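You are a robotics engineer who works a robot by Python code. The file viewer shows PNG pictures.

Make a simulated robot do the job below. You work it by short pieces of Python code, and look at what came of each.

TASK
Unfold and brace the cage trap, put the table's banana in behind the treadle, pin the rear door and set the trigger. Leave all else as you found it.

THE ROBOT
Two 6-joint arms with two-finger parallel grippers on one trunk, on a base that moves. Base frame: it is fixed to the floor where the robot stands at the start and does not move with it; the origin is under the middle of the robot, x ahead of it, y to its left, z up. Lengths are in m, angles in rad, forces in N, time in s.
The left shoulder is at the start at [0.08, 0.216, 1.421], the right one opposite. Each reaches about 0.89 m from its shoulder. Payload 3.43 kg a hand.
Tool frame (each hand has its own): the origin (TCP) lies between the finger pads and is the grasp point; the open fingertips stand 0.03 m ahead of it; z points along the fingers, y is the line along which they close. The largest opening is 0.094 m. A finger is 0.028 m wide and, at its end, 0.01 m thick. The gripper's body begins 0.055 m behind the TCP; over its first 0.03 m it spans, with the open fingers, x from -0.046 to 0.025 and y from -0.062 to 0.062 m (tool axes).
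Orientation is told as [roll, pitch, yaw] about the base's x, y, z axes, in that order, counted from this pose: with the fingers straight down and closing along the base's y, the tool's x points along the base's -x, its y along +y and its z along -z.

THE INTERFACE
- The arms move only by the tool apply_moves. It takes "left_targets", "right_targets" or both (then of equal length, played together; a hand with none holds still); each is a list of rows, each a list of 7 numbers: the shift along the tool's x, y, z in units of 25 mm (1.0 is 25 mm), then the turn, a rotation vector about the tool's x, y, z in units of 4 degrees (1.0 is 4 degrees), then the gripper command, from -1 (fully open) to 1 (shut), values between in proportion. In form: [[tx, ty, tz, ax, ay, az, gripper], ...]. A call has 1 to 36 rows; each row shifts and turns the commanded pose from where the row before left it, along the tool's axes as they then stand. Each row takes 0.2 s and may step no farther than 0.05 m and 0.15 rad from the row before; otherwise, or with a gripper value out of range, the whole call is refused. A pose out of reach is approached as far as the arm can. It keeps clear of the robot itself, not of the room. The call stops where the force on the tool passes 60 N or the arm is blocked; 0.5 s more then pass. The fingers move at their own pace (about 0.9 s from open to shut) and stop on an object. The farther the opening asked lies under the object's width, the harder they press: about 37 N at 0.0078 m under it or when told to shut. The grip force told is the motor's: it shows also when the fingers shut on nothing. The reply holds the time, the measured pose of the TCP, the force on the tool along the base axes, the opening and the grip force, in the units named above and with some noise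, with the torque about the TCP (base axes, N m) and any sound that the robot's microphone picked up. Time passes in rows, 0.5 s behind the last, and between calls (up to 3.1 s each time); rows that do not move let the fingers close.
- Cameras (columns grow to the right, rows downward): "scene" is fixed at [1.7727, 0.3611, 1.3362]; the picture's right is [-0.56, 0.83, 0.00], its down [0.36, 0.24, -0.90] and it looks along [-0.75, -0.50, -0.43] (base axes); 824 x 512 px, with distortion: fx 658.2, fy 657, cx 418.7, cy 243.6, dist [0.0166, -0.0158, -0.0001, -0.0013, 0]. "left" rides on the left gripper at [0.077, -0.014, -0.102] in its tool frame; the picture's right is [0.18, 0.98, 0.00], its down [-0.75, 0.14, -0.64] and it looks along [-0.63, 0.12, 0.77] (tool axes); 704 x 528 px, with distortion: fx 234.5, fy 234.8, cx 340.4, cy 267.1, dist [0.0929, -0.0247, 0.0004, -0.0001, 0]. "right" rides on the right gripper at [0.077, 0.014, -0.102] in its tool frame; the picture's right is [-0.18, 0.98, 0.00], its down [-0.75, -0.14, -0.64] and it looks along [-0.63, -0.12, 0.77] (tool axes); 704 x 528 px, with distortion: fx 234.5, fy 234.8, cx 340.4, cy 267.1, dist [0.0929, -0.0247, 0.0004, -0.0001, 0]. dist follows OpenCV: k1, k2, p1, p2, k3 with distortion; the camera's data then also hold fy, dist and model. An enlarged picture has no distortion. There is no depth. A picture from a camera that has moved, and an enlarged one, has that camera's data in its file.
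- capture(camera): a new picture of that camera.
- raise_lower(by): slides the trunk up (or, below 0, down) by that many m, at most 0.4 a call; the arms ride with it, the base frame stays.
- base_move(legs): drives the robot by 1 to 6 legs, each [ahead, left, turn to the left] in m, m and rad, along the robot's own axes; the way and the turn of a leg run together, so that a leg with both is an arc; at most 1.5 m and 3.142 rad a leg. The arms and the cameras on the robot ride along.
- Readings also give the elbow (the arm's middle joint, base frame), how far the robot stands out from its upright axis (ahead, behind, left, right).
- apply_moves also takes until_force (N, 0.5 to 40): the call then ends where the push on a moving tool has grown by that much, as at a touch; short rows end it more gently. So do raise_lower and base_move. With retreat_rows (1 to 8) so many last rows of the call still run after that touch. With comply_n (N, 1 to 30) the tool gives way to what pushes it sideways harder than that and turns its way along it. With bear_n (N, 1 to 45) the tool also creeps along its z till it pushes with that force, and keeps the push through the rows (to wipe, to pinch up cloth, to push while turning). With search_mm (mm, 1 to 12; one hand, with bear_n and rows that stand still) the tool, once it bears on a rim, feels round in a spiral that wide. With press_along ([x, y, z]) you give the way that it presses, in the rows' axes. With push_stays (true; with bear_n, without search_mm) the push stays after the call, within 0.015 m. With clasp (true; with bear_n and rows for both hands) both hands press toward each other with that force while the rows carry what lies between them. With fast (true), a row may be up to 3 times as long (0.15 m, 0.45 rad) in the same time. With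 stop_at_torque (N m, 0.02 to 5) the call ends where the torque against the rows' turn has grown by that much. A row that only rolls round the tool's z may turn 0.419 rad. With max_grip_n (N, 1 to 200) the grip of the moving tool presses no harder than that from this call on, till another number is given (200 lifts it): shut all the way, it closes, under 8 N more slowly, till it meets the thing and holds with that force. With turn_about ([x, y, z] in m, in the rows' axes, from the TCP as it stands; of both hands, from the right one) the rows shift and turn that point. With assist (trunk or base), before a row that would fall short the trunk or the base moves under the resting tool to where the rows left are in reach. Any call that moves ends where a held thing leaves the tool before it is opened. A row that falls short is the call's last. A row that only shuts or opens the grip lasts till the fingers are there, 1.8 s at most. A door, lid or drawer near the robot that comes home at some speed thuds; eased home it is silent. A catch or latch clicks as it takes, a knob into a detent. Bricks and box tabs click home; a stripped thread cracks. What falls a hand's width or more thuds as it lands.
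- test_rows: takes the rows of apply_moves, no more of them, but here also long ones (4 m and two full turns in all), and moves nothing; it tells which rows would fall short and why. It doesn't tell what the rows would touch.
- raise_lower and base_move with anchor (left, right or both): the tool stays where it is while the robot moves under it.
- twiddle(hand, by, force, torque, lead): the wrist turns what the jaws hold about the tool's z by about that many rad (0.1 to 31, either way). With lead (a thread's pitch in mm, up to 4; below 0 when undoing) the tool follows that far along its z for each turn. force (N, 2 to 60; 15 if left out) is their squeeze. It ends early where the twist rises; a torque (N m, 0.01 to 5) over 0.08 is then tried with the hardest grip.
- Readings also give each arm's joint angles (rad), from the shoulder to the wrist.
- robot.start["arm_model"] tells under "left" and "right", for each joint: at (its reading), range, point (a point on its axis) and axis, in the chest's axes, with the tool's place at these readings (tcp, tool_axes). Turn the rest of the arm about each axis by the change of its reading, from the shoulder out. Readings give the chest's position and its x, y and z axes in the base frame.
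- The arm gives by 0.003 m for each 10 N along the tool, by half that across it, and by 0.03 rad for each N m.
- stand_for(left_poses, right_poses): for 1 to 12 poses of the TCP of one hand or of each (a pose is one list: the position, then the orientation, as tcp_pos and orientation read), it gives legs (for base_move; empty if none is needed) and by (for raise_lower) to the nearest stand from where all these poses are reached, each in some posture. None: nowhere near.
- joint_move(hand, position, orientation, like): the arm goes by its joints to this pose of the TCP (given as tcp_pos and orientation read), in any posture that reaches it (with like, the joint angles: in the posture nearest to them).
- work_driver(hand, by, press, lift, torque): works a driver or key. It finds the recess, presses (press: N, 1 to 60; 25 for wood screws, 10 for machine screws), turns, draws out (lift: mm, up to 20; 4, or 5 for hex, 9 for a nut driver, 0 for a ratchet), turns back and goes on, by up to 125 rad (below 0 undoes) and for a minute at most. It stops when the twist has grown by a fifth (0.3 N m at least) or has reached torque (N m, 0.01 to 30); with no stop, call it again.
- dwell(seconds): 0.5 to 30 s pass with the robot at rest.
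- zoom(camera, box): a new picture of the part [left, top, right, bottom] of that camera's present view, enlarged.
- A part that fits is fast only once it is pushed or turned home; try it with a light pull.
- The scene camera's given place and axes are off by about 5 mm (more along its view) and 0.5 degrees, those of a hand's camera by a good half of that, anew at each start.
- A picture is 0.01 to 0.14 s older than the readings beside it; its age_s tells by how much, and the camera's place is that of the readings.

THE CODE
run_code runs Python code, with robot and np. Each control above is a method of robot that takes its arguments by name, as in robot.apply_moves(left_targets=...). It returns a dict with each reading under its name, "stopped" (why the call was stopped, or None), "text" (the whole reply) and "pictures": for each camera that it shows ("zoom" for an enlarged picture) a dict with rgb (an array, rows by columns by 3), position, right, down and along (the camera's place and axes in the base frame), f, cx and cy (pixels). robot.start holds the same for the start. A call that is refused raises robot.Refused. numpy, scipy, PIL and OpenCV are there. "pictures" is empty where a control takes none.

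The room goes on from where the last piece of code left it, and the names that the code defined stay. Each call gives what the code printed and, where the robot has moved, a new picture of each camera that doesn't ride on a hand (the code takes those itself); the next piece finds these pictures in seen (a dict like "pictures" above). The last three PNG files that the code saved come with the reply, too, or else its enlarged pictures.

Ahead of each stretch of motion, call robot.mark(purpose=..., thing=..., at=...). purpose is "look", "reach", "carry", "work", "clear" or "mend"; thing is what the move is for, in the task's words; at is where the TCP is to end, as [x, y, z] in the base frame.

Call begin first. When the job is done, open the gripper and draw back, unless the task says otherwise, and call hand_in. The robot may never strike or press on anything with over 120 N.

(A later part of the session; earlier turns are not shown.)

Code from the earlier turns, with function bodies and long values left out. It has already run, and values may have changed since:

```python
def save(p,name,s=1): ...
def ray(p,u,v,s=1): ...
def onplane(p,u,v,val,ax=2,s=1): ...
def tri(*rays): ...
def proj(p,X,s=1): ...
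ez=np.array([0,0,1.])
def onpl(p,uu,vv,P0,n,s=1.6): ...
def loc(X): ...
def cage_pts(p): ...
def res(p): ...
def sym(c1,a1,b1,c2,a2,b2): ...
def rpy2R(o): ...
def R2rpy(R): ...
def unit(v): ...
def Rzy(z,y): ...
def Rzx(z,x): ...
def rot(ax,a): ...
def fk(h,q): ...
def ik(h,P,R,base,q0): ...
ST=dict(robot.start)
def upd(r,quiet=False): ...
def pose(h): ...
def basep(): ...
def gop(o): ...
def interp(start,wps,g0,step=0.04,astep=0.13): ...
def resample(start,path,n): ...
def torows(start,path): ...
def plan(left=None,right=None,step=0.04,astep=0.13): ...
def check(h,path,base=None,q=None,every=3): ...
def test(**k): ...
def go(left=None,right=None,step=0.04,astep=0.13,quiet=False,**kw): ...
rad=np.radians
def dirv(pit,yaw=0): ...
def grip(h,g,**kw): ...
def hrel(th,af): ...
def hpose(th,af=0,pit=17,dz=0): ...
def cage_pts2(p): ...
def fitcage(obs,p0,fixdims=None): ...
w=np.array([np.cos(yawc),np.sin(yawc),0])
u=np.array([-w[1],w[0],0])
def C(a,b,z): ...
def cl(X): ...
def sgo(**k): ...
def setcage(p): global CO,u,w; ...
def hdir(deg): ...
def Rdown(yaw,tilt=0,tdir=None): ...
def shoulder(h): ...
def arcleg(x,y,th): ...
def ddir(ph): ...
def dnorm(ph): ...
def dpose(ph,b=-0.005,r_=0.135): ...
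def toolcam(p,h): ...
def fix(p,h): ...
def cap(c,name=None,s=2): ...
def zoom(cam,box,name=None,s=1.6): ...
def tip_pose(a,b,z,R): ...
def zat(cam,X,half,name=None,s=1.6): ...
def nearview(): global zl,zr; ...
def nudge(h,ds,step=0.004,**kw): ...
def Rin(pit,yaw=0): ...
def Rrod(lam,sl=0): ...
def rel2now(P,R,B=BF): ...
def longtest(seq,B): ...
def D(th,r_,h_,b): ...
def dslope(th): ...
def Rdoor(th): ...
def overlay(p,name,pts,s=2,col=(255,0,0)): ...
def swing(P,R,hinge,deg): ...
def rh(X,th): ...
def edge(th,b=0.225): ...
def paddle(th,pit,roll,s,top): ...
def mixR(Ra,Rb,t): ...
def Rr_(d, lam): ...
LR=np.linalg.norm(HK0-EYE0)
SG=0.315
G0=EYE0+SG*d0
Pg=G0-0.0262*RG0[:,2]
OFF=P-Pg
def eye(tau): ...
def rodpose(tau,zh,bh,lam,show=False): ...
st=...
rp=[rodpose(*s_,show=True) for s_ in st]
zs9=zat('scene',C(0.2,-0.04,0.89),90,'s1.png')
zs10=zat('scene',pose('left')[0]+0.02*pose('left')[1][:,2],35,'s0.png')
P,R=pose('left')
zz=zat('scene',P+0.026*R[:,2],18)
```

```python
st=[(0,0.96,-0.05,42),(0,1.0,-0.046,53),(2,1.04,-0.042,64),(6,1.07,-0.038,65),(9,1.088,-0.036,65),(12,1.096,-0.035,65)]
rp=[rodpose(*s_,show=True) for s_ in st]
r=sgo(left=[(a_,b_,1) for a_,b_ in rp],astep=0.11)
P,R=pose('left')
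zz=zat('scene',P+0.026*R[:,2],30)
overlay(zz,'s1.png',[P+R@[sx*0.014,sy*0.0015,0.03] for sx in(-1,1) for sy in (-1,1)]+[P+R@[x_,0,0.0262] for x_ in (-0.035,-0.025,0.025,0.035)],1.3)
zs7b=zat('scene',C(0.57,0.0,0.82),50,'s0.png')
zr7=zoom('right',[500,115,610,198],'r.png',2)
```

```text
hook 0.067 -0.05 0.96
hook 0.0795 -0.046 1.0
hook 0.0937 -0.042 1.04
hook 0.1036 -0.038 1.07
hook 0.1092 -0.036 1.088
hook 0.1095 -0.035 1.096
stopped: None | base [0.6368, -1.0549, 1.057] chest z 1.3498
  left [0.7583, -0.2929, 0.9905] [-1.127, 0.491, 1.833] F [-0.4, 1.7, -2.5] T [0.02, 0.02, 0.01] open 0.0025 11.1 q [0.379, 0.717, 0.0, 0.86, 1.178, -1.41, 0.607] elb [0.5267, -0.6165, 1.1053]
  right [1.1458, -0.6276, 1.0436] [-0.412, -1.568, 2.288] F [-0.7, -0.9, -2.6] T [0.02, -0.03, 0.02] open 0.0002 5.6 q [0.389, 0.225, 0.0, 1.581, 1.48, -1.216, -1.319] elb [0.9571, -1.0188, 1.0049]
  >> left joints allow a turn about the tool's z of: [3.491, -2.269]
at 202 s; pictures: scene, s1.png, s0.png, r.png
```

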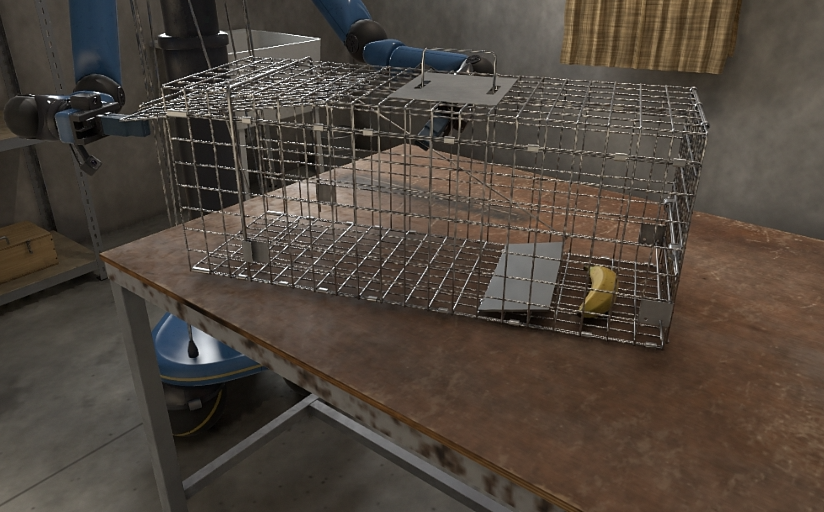

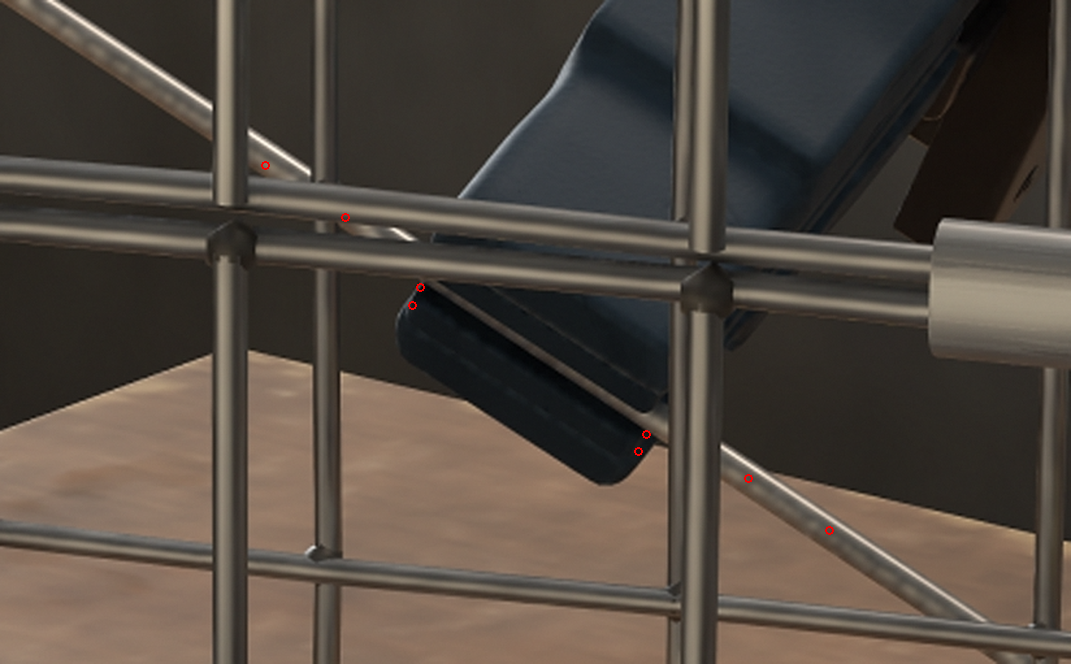

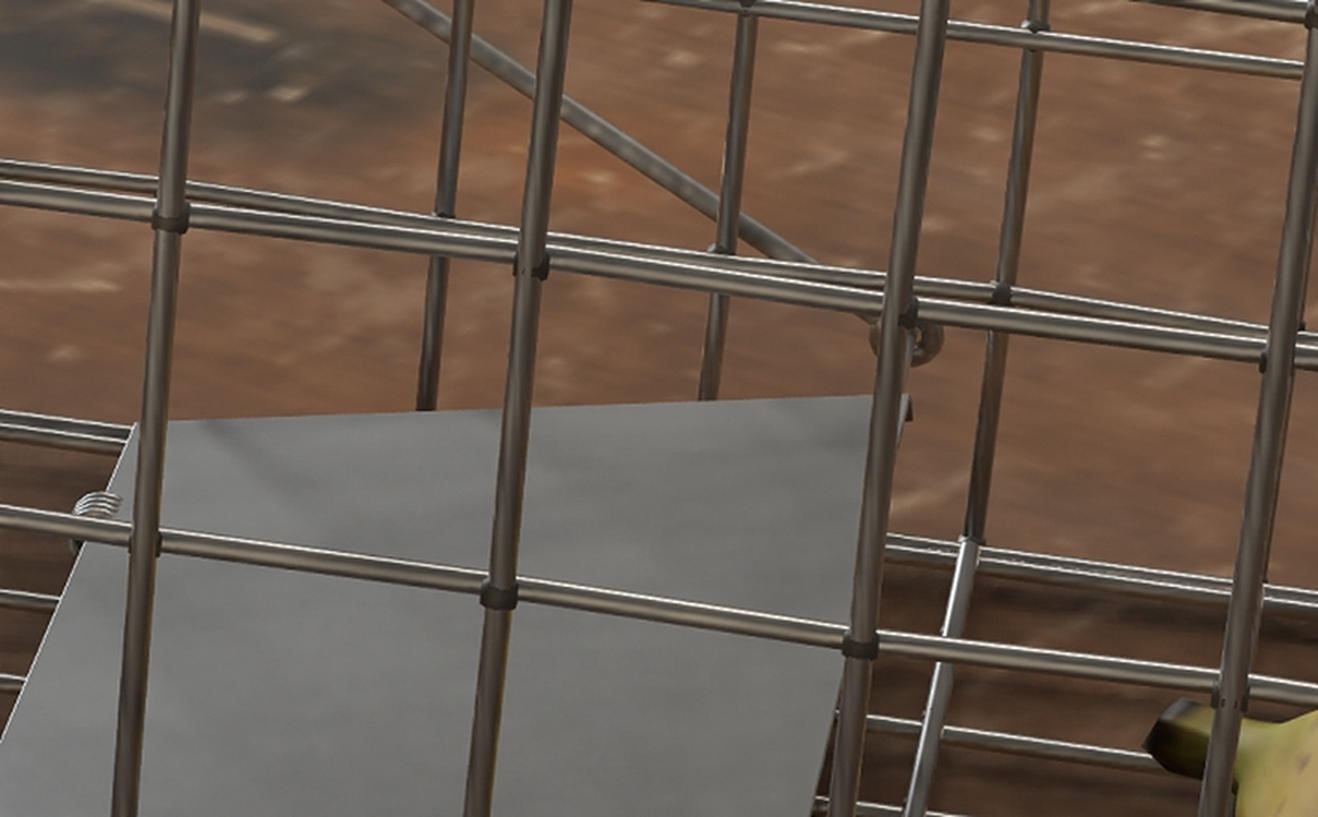

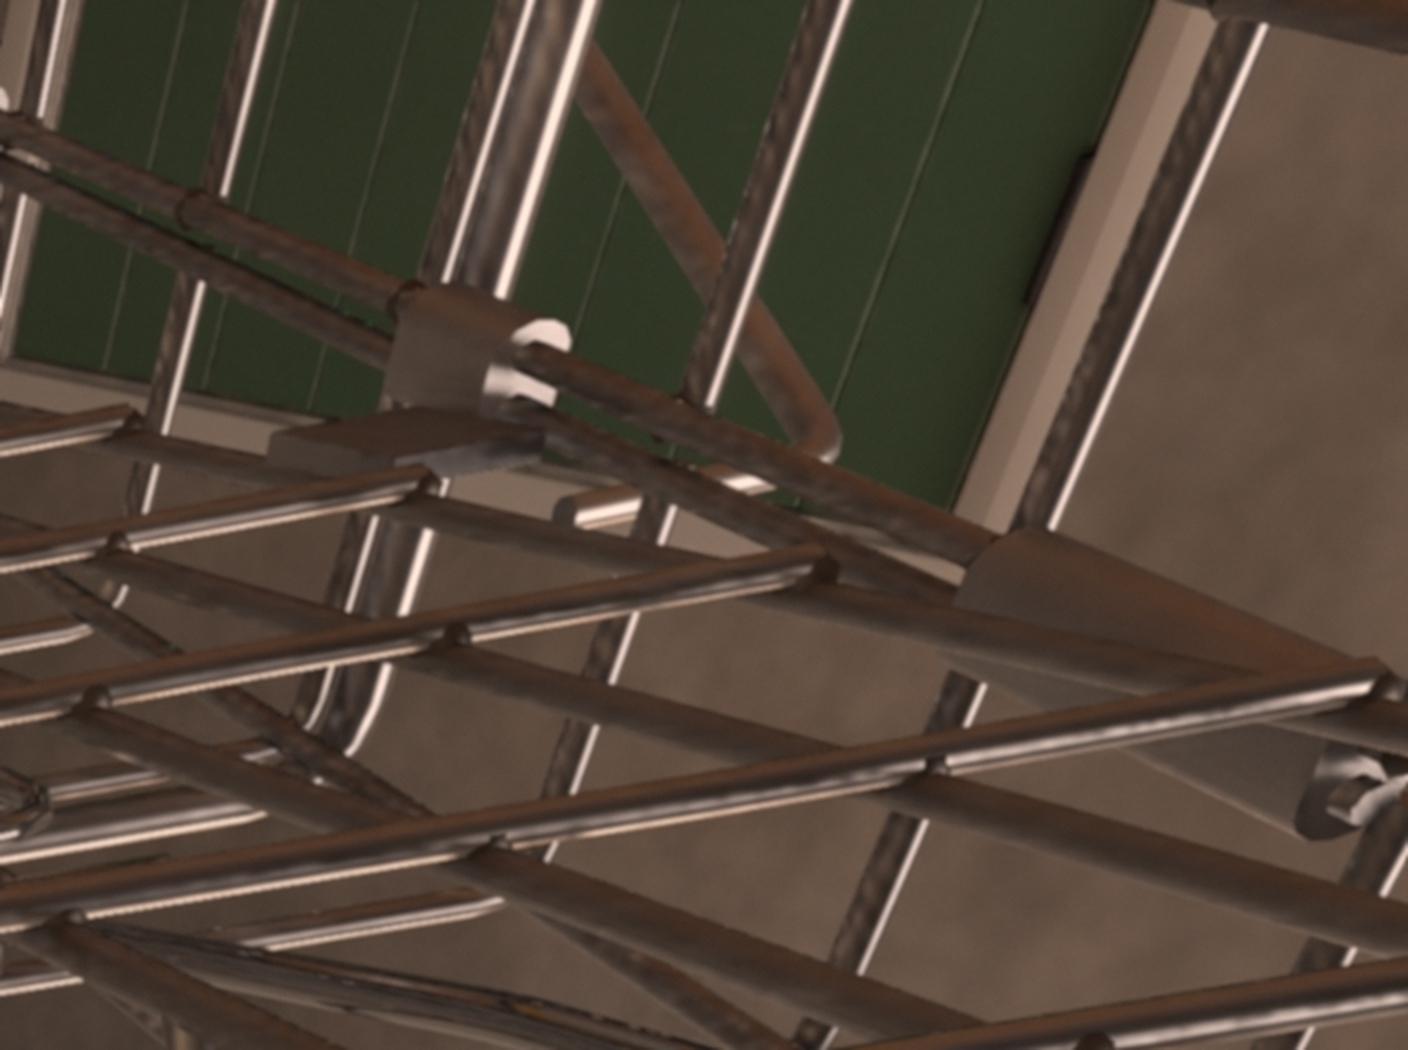

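```python
zs11=zat('scene',C(0.15,-0.03,1.07),50,'s1.png')
print('eye',cl(onpl(zs7b,908,342,C(0,-0.014,0),w)).round(4),'treadle rear',cl(onpl(zs7b,908,395,C(0,0.008,0),w)).round(4))
for nm,uv in {'v2':(695,412),'v3':(422,300),'v4':(205,211),'lip2':(670,475),'lip4':(190,261)}.items():
    print('  ',nm,cl(onpl(zr7,*uv,C(0,0.001,0),w,2)).round(4))
for b in (-0.030,-0.034,-0.038):
    print(b,cl(onpl(zr7,822,447,C(0,b,0),w,2)).round(4),cl(onpl(zr7,565,514,C(0,b+0.023,0),w,2)).round(4))
P,R=pose('left');print('model',cl(P+R@[0.2445,0,0.0265]).round(4))
pL3=cap('left','l.png',1.5)
```

```text
eye [ 0.601 -0.014  0.829] treadle rear [0.6029 0.008  0.8312]
   v2 [0.0814 0.001  1.082 ]
   v3 [0.1201 0.001  1.082 ]
   v4 [0.1578 0.001  1.0819]
   lip2 [0.0819 0.001  1.0872]
   lip4 [0.1584 0.001  1.0868]
-0.03 [ 0.1061 -0.03    1.0972] [ 0.104  -0.007   1.0982]
-0.034 [ 0.1111 -0.034   1.0993] [ 0.1096 -0.011   1.1006]
-0.038 [ 0.1162 -0.038   1.1014] [ 0.1152 -0.015   1.103 ]
model [ 0.1106 -0.0317  1.0957]
at 202 s; pictures: s1.png, l.png
```

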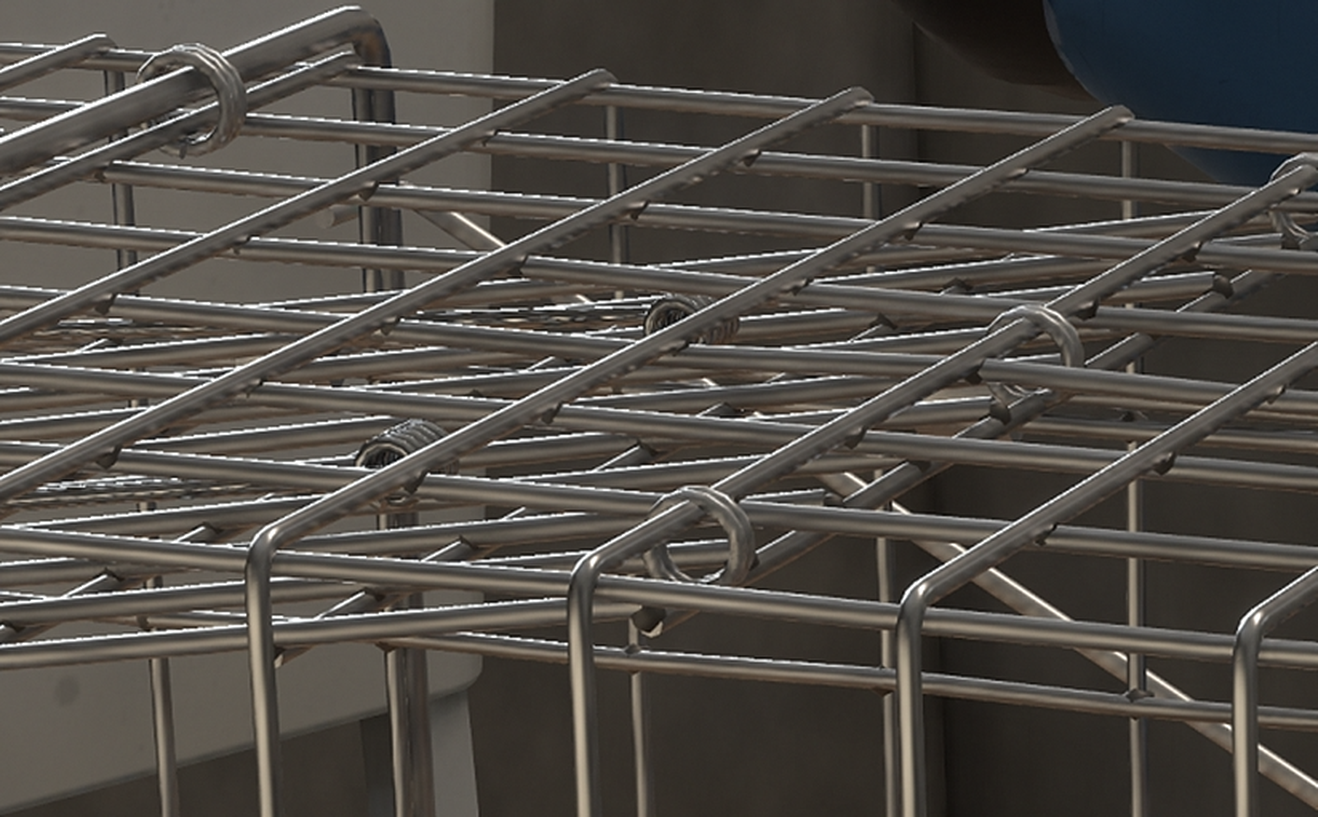

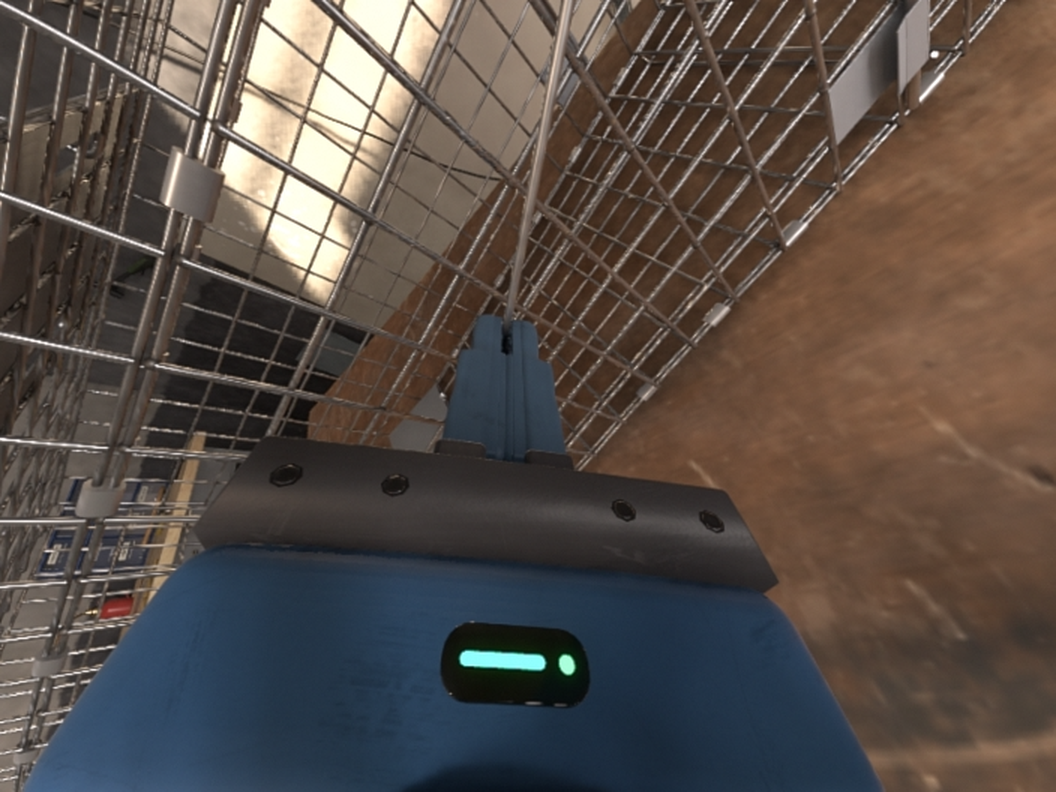

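```python
X,e=tri(ray(zs11,325,219,1.6),ray(zr7,562,514,2));print('tip',cl(X).round(4),e)
for nm,uv in {'v2':(123,215),'v3':(368,230),'v4':(616,235),'v2w':(146,622),'v4w':(632,650),'v5w':(886,688)}.items(): print(nm,cl(onpl(zs11,*uv,C(0,0.001,0),w)).round(4))
for b in (-0.007,-0.011,-0.015): print(b,cl(onpl(zs11,325,219,C(0,b,0),w)).round(4))
print('door hinge far',cl(onpl(zs11,1300,215,C(0,0.017,0),w)).round(4), 'cw',cl(onpl(zs11,1223,287,C(0,0.25,0),w)).round(4),cl(onpl(zs11,650,620,C(0,0.251,0),w)).round(4))
```

```text
tip [ 0.1088 -0.01    1.0998] [0.0004, 0.0004]
v2 [0.083  0.001  1.1006]
v3 [0.1209 0.001  1.1007]
v4 [0.1588 0.001  1.1022]
v2w [0.0813 0.001  1.0424]
v4w [0.1576 0.001  1.0438]
v5w [0.1963 0.001  1.0412]
-0.007 [ 0.1104 -0.007   1.1001]
-0.011 [ 0.1085 -0.011   1.0992]
-0.015 [ 0.1065 -0.015   1.0984]
door hinge far [0.2659 0.017  1.114 ] cw [0.3415 0.25   1.1548] [0.2738 0.251  1.1147]
at 202 s; pictures: none, as the robot has not moved
```

```python
def rodrel(s0,s1):
    P,R=pose('left');P0,R0=rodpose(*s0);P1,R1=rodpose(*s1,show=True);return P+P1-P0,R1@R0.T@R,1
def doorrel(t0,t1):
    P,R=pose('right');return P+edge(t1)-edge(t0),R,1
S0=(9.8,1.099,-0.033,65);S1=(13.3,1.0965,-0.032,65)
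robot.mark(purpose='work',thing='trigger rod and front door',at=rodrel(S0,S1)[0].tolist())
r=sgo(left=[rodrel(S0,S1)],right=[doorrel(9,4.2)+(0.005,)],until_force=6)
zs7b=zat('scene',C(0.57,0.0,0.82),50,'s0.png')
zs11=zat('scene',C(0.15,-0.03,1.07),50,'s1.png')
zr7=zat('right',C(0.095,0,1.092),50,'r.png',2)
```

```text
hook 0.1079 -0.032 1.0965
hook 0.1079 -0.032 1.0965
stopped: None | base [0.6368, -1.0549, 1.057] chest z 1.3516
  left [0.761, -0.2968, 0.9901] [-1.128, 0.477, 1.836] F [-1.1, 1.3, -1.6] T [0.08, 0.07, 0.08] open 0.0025 11.1 q [0.372, 0.691, 0.0, 0.915, 1.168, -1.407, 0.623] elb [0.5235, -0.6245, 1.0958]
  right [1.1469, -0.6305, 1.0743] [-0.145, -1.569, 2.02] F [-0.6, 0.4, -3.0] T [-0.01, 0.03, 0.01] open 0.0002 6.0 q [0.398, 0.236, 0.0, 1.665, 1.449, -1.234, -1.222] elb [0.9587, -1.0173, 1.0076]
  >> left joints allow a turn about the tool's z of: [3.491, -2.269]
  >> right joints allow a turn about the tool's z of: [4.189, -1.745]
at 204 s; pictures: scene, s0.png, s1.png, r.png
```

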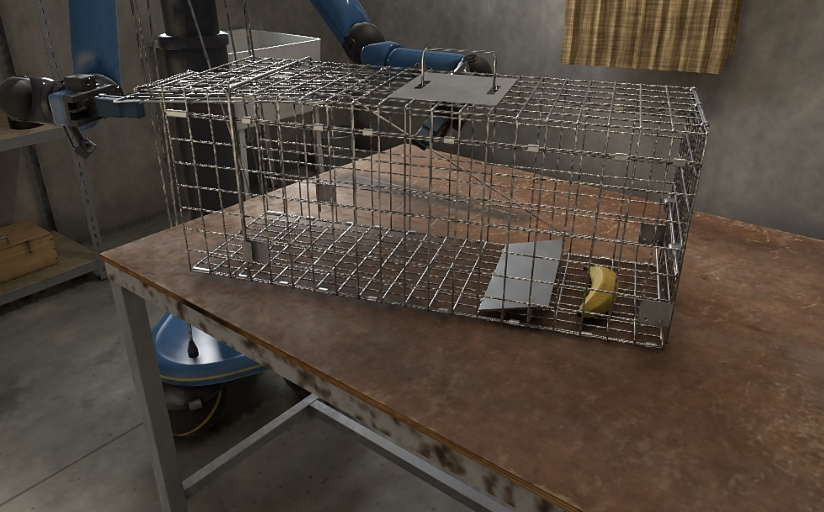

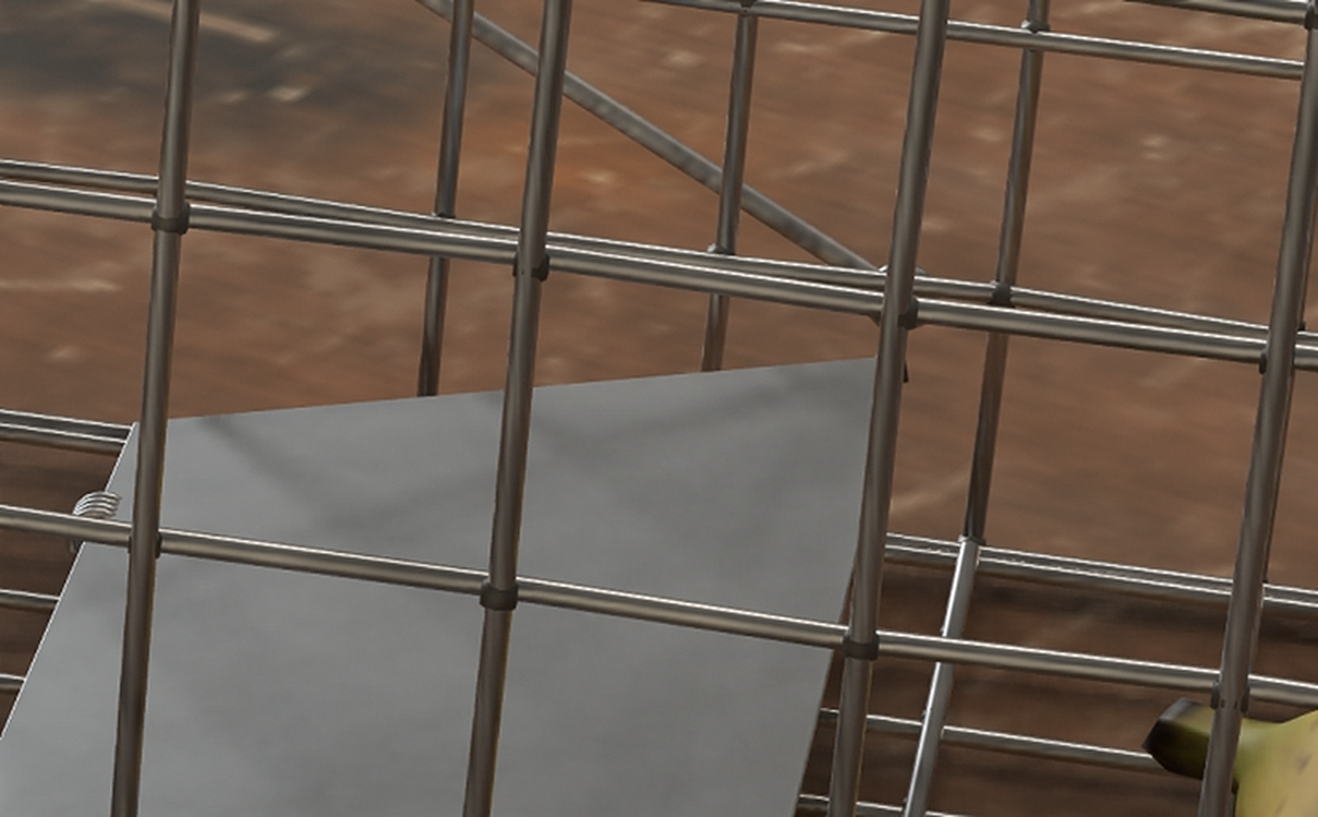

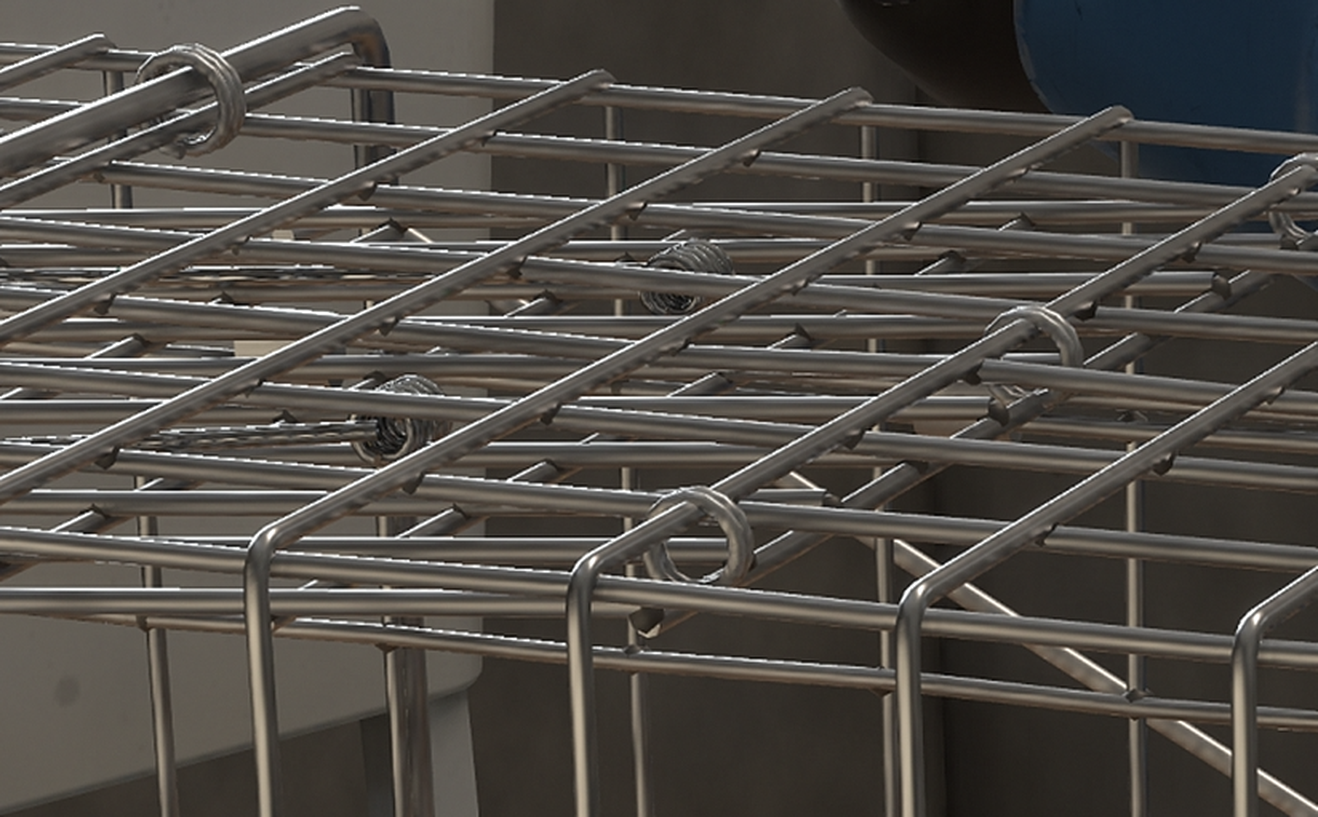

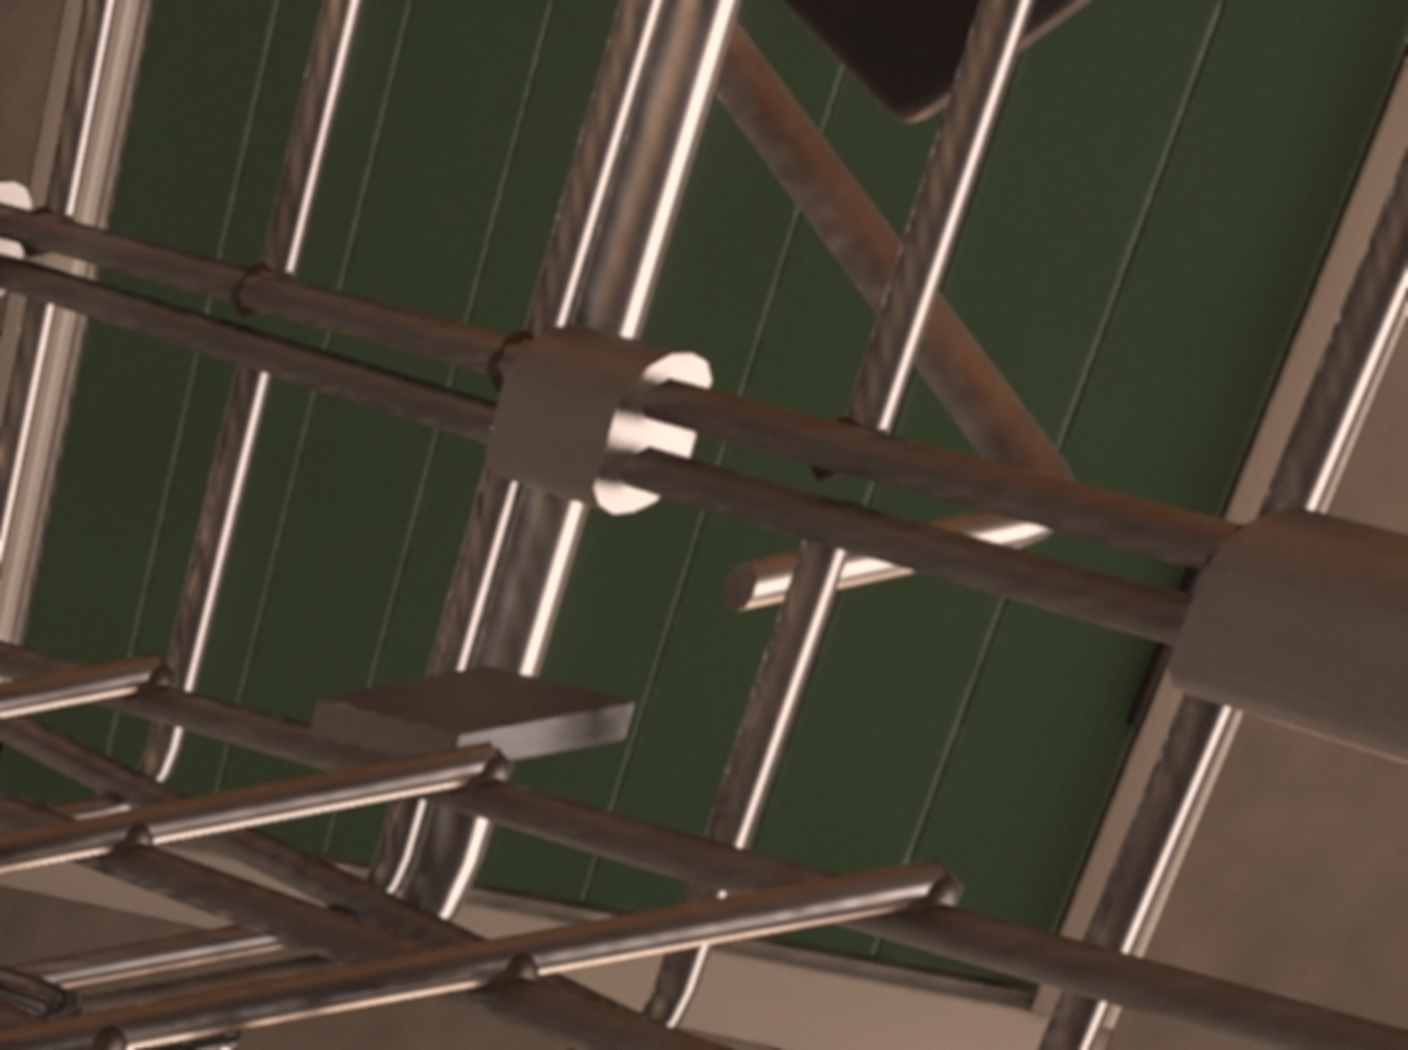

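```python
for b in (-0.007,-0.009,-0.011): print(b,cl(onpl(zr7,738,588,C(0,b,0),w,2)).round(4))
for nm,uv,b in (('v2',(850,440),0.001),('v3',(535,355),0.001),('lip2',(830,515),0.001),('sleeve top',(620,514),0.001),('tab or',(480,668),0.006),('tab of',(634,704),0.006)): print(nm,cl(onpl(zr7,*uv,C(0,b,0),w,2)).round(4))
S2=(13.3,1.095,-0.024,65);S3=(13.3,1.095,-0.010,65)
r=sgo(left=[rodrel(S1,S2)+(0.003,),rodrel(S1,S3)+(0.002,)],until_force=3)
zr7=zat('right',C(0.095,0,1.092),50,'r.png',2)
zs7b=zat('scene',C(0.45,0.0,0.90),110,'s0.png')
```

```text
-0.007 [ 0.1013 -0.007   1.0981]
-0.009 [ 0.1041 -0.009   1.099 ]
-0.011 [ 0.1069 -0.011   1.0999]
v2 [0.0837 0.001  1.0839]
v3 [0.1205 0.001  1.0834]
lip2 [0.0833 0.001  1.0886]
sleeve top [0.1053 0.001  1.0922]
tab or [0.109  0.006  1.1029]
tab of [0.0902 0.006  1.1016]
hook 0.1069 -0.024 1.095
hook 0.1068 -0.01 1.095
stopped: None | base [0.6368, -1.0549, 1.057] chest z 1.3516
  left [0.7721, -0.2973, 0.9907] [-1.124, 0.469, 1.884] F [-0.1, 0.7, 0.3] T [0.02, 0.03, 0.01] open 0.0025 11.1 q [0.347, 0.668, 0.0, 0.955, 1.152, -1.349, 0.665] elb [0.5307, -0.6307, 1.0912]
  right [1.1469, -0.6304, 1.0743] [-0.214, -1.569, 2.089] F [-0.2, 0.6, -4.6] T [0.02, 0.01, -0.03] open 0.0002 6.0 q [0.396, 0.236, 0.0, 1.665, 1.449, -1.234, -1.222] elb [0.9587, -1.0173, 1.0076]
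  >> left joints allow a turn about the tool's z of: [3.665, -2.269]
at 206 s; pictures: scene, r.png, s0.png
```

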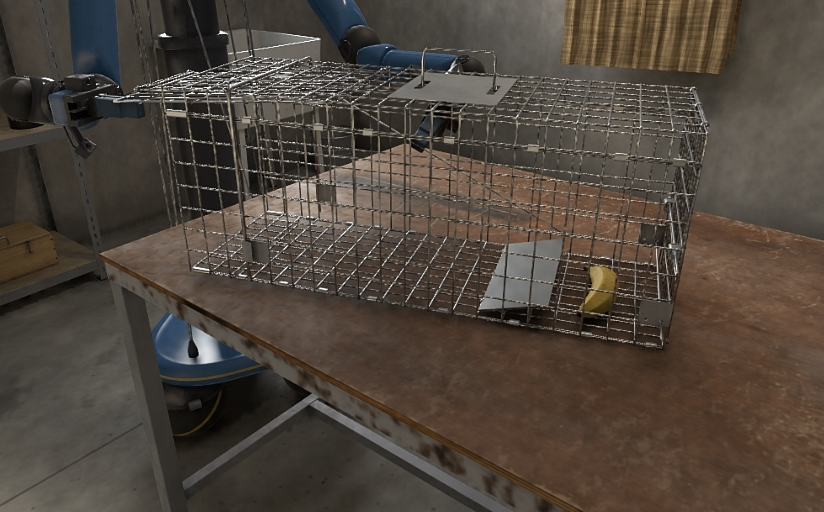

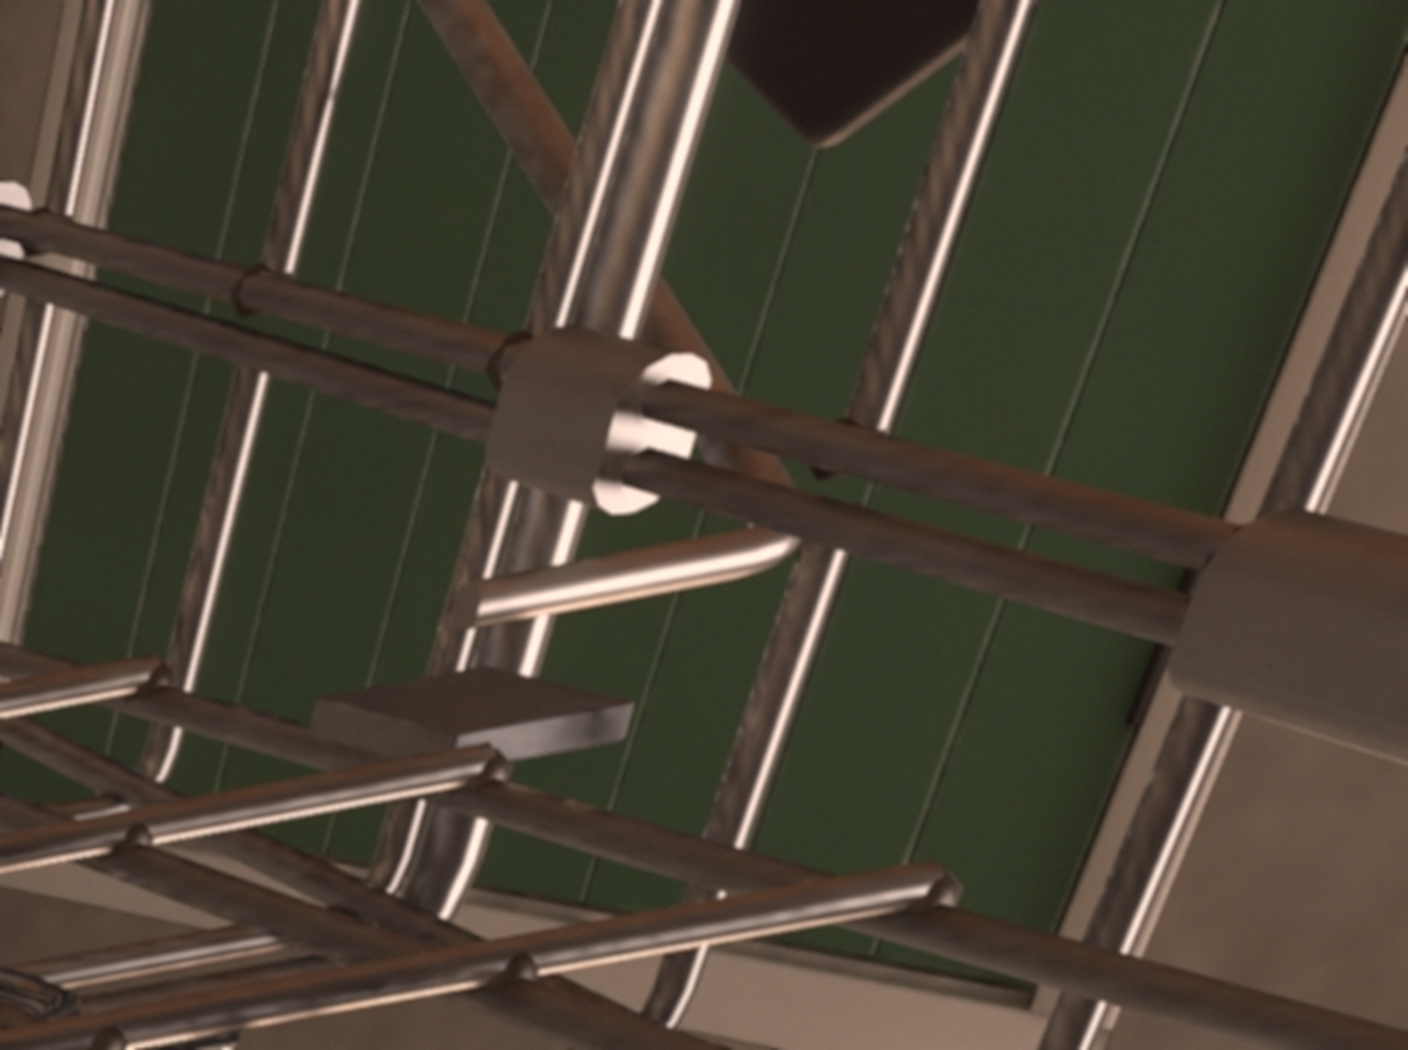

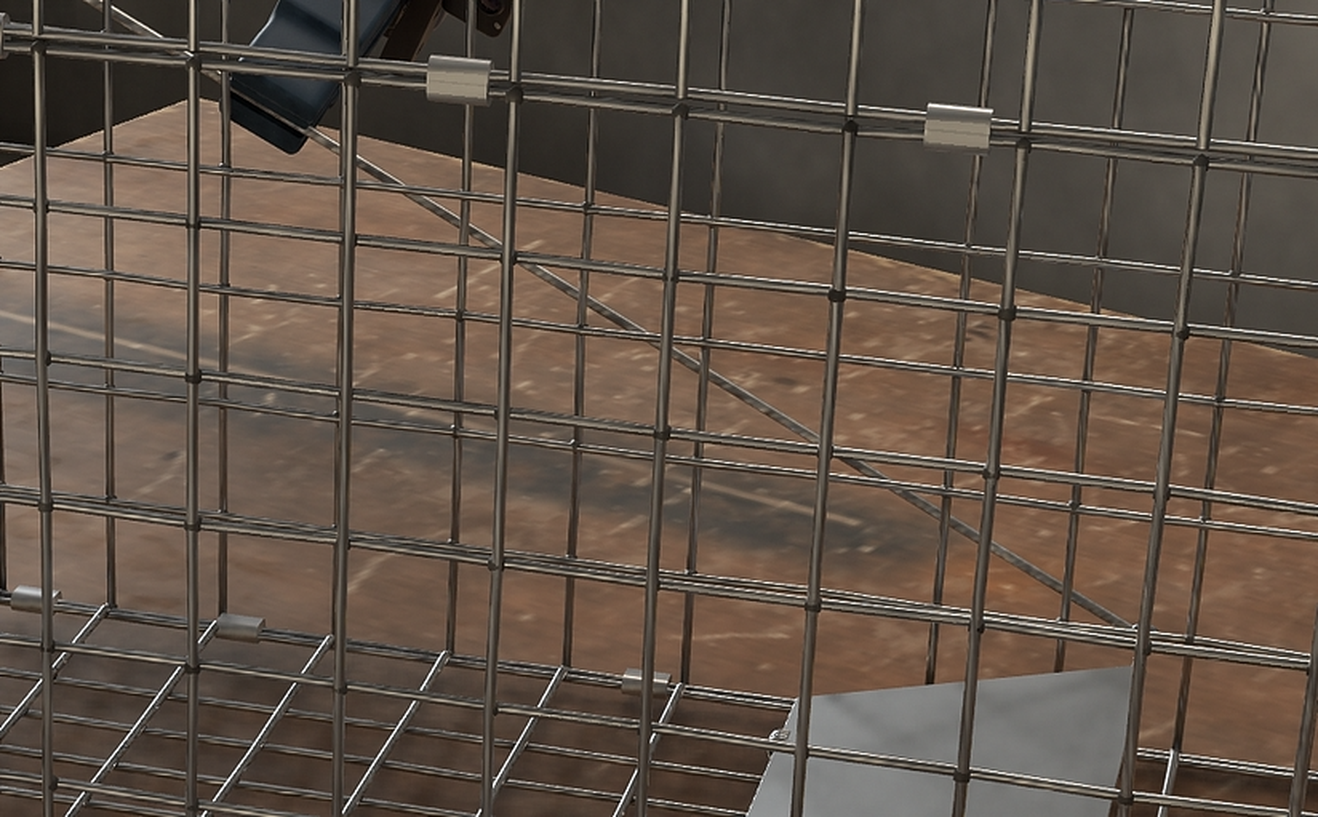

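```python
rodpose(*S0,show=True)
for a_ in (0.098,0.101,0.104): print(a_,cl(onpl(zr7,460,603,C(a_,0,0),u,2)).round(4),cl(onpl(zr7,785,535,C(a_,0,0),u,2)).round(4))
P,R=pose('left');print('model',cl(P+R@[0.2445,0,0.0265]).round(4),cl(P+R@[0,0,0.0265]).round(4))
zs11=zat('scene',C(0.11,0.0,1.09),25,'s1.png')
zl8=zoom('left',[240,0,480,260],'l.png',2)
zr8=zat('right',C(0.25,-0.01,1.01),50,'r.png',2)
```

```text
hook 0.114 -0.033 1.099
0.098 [0.098  0.0161 1.0942] [ 0.098  -0.007   1.0939]
0.101 [0.101  0.0141 1.0951] [ 0.101  -0.0091  1.0948]
0.104 [0.104  0.0122 1.096 ] [ 0.104  -0.0113  1.0957]
model [ 0.1012 -0.0085  1.091 ] [ 0.3193 -0.012   0.9805]
at 206 s; pictures: s1.png, l.png, r.png
```

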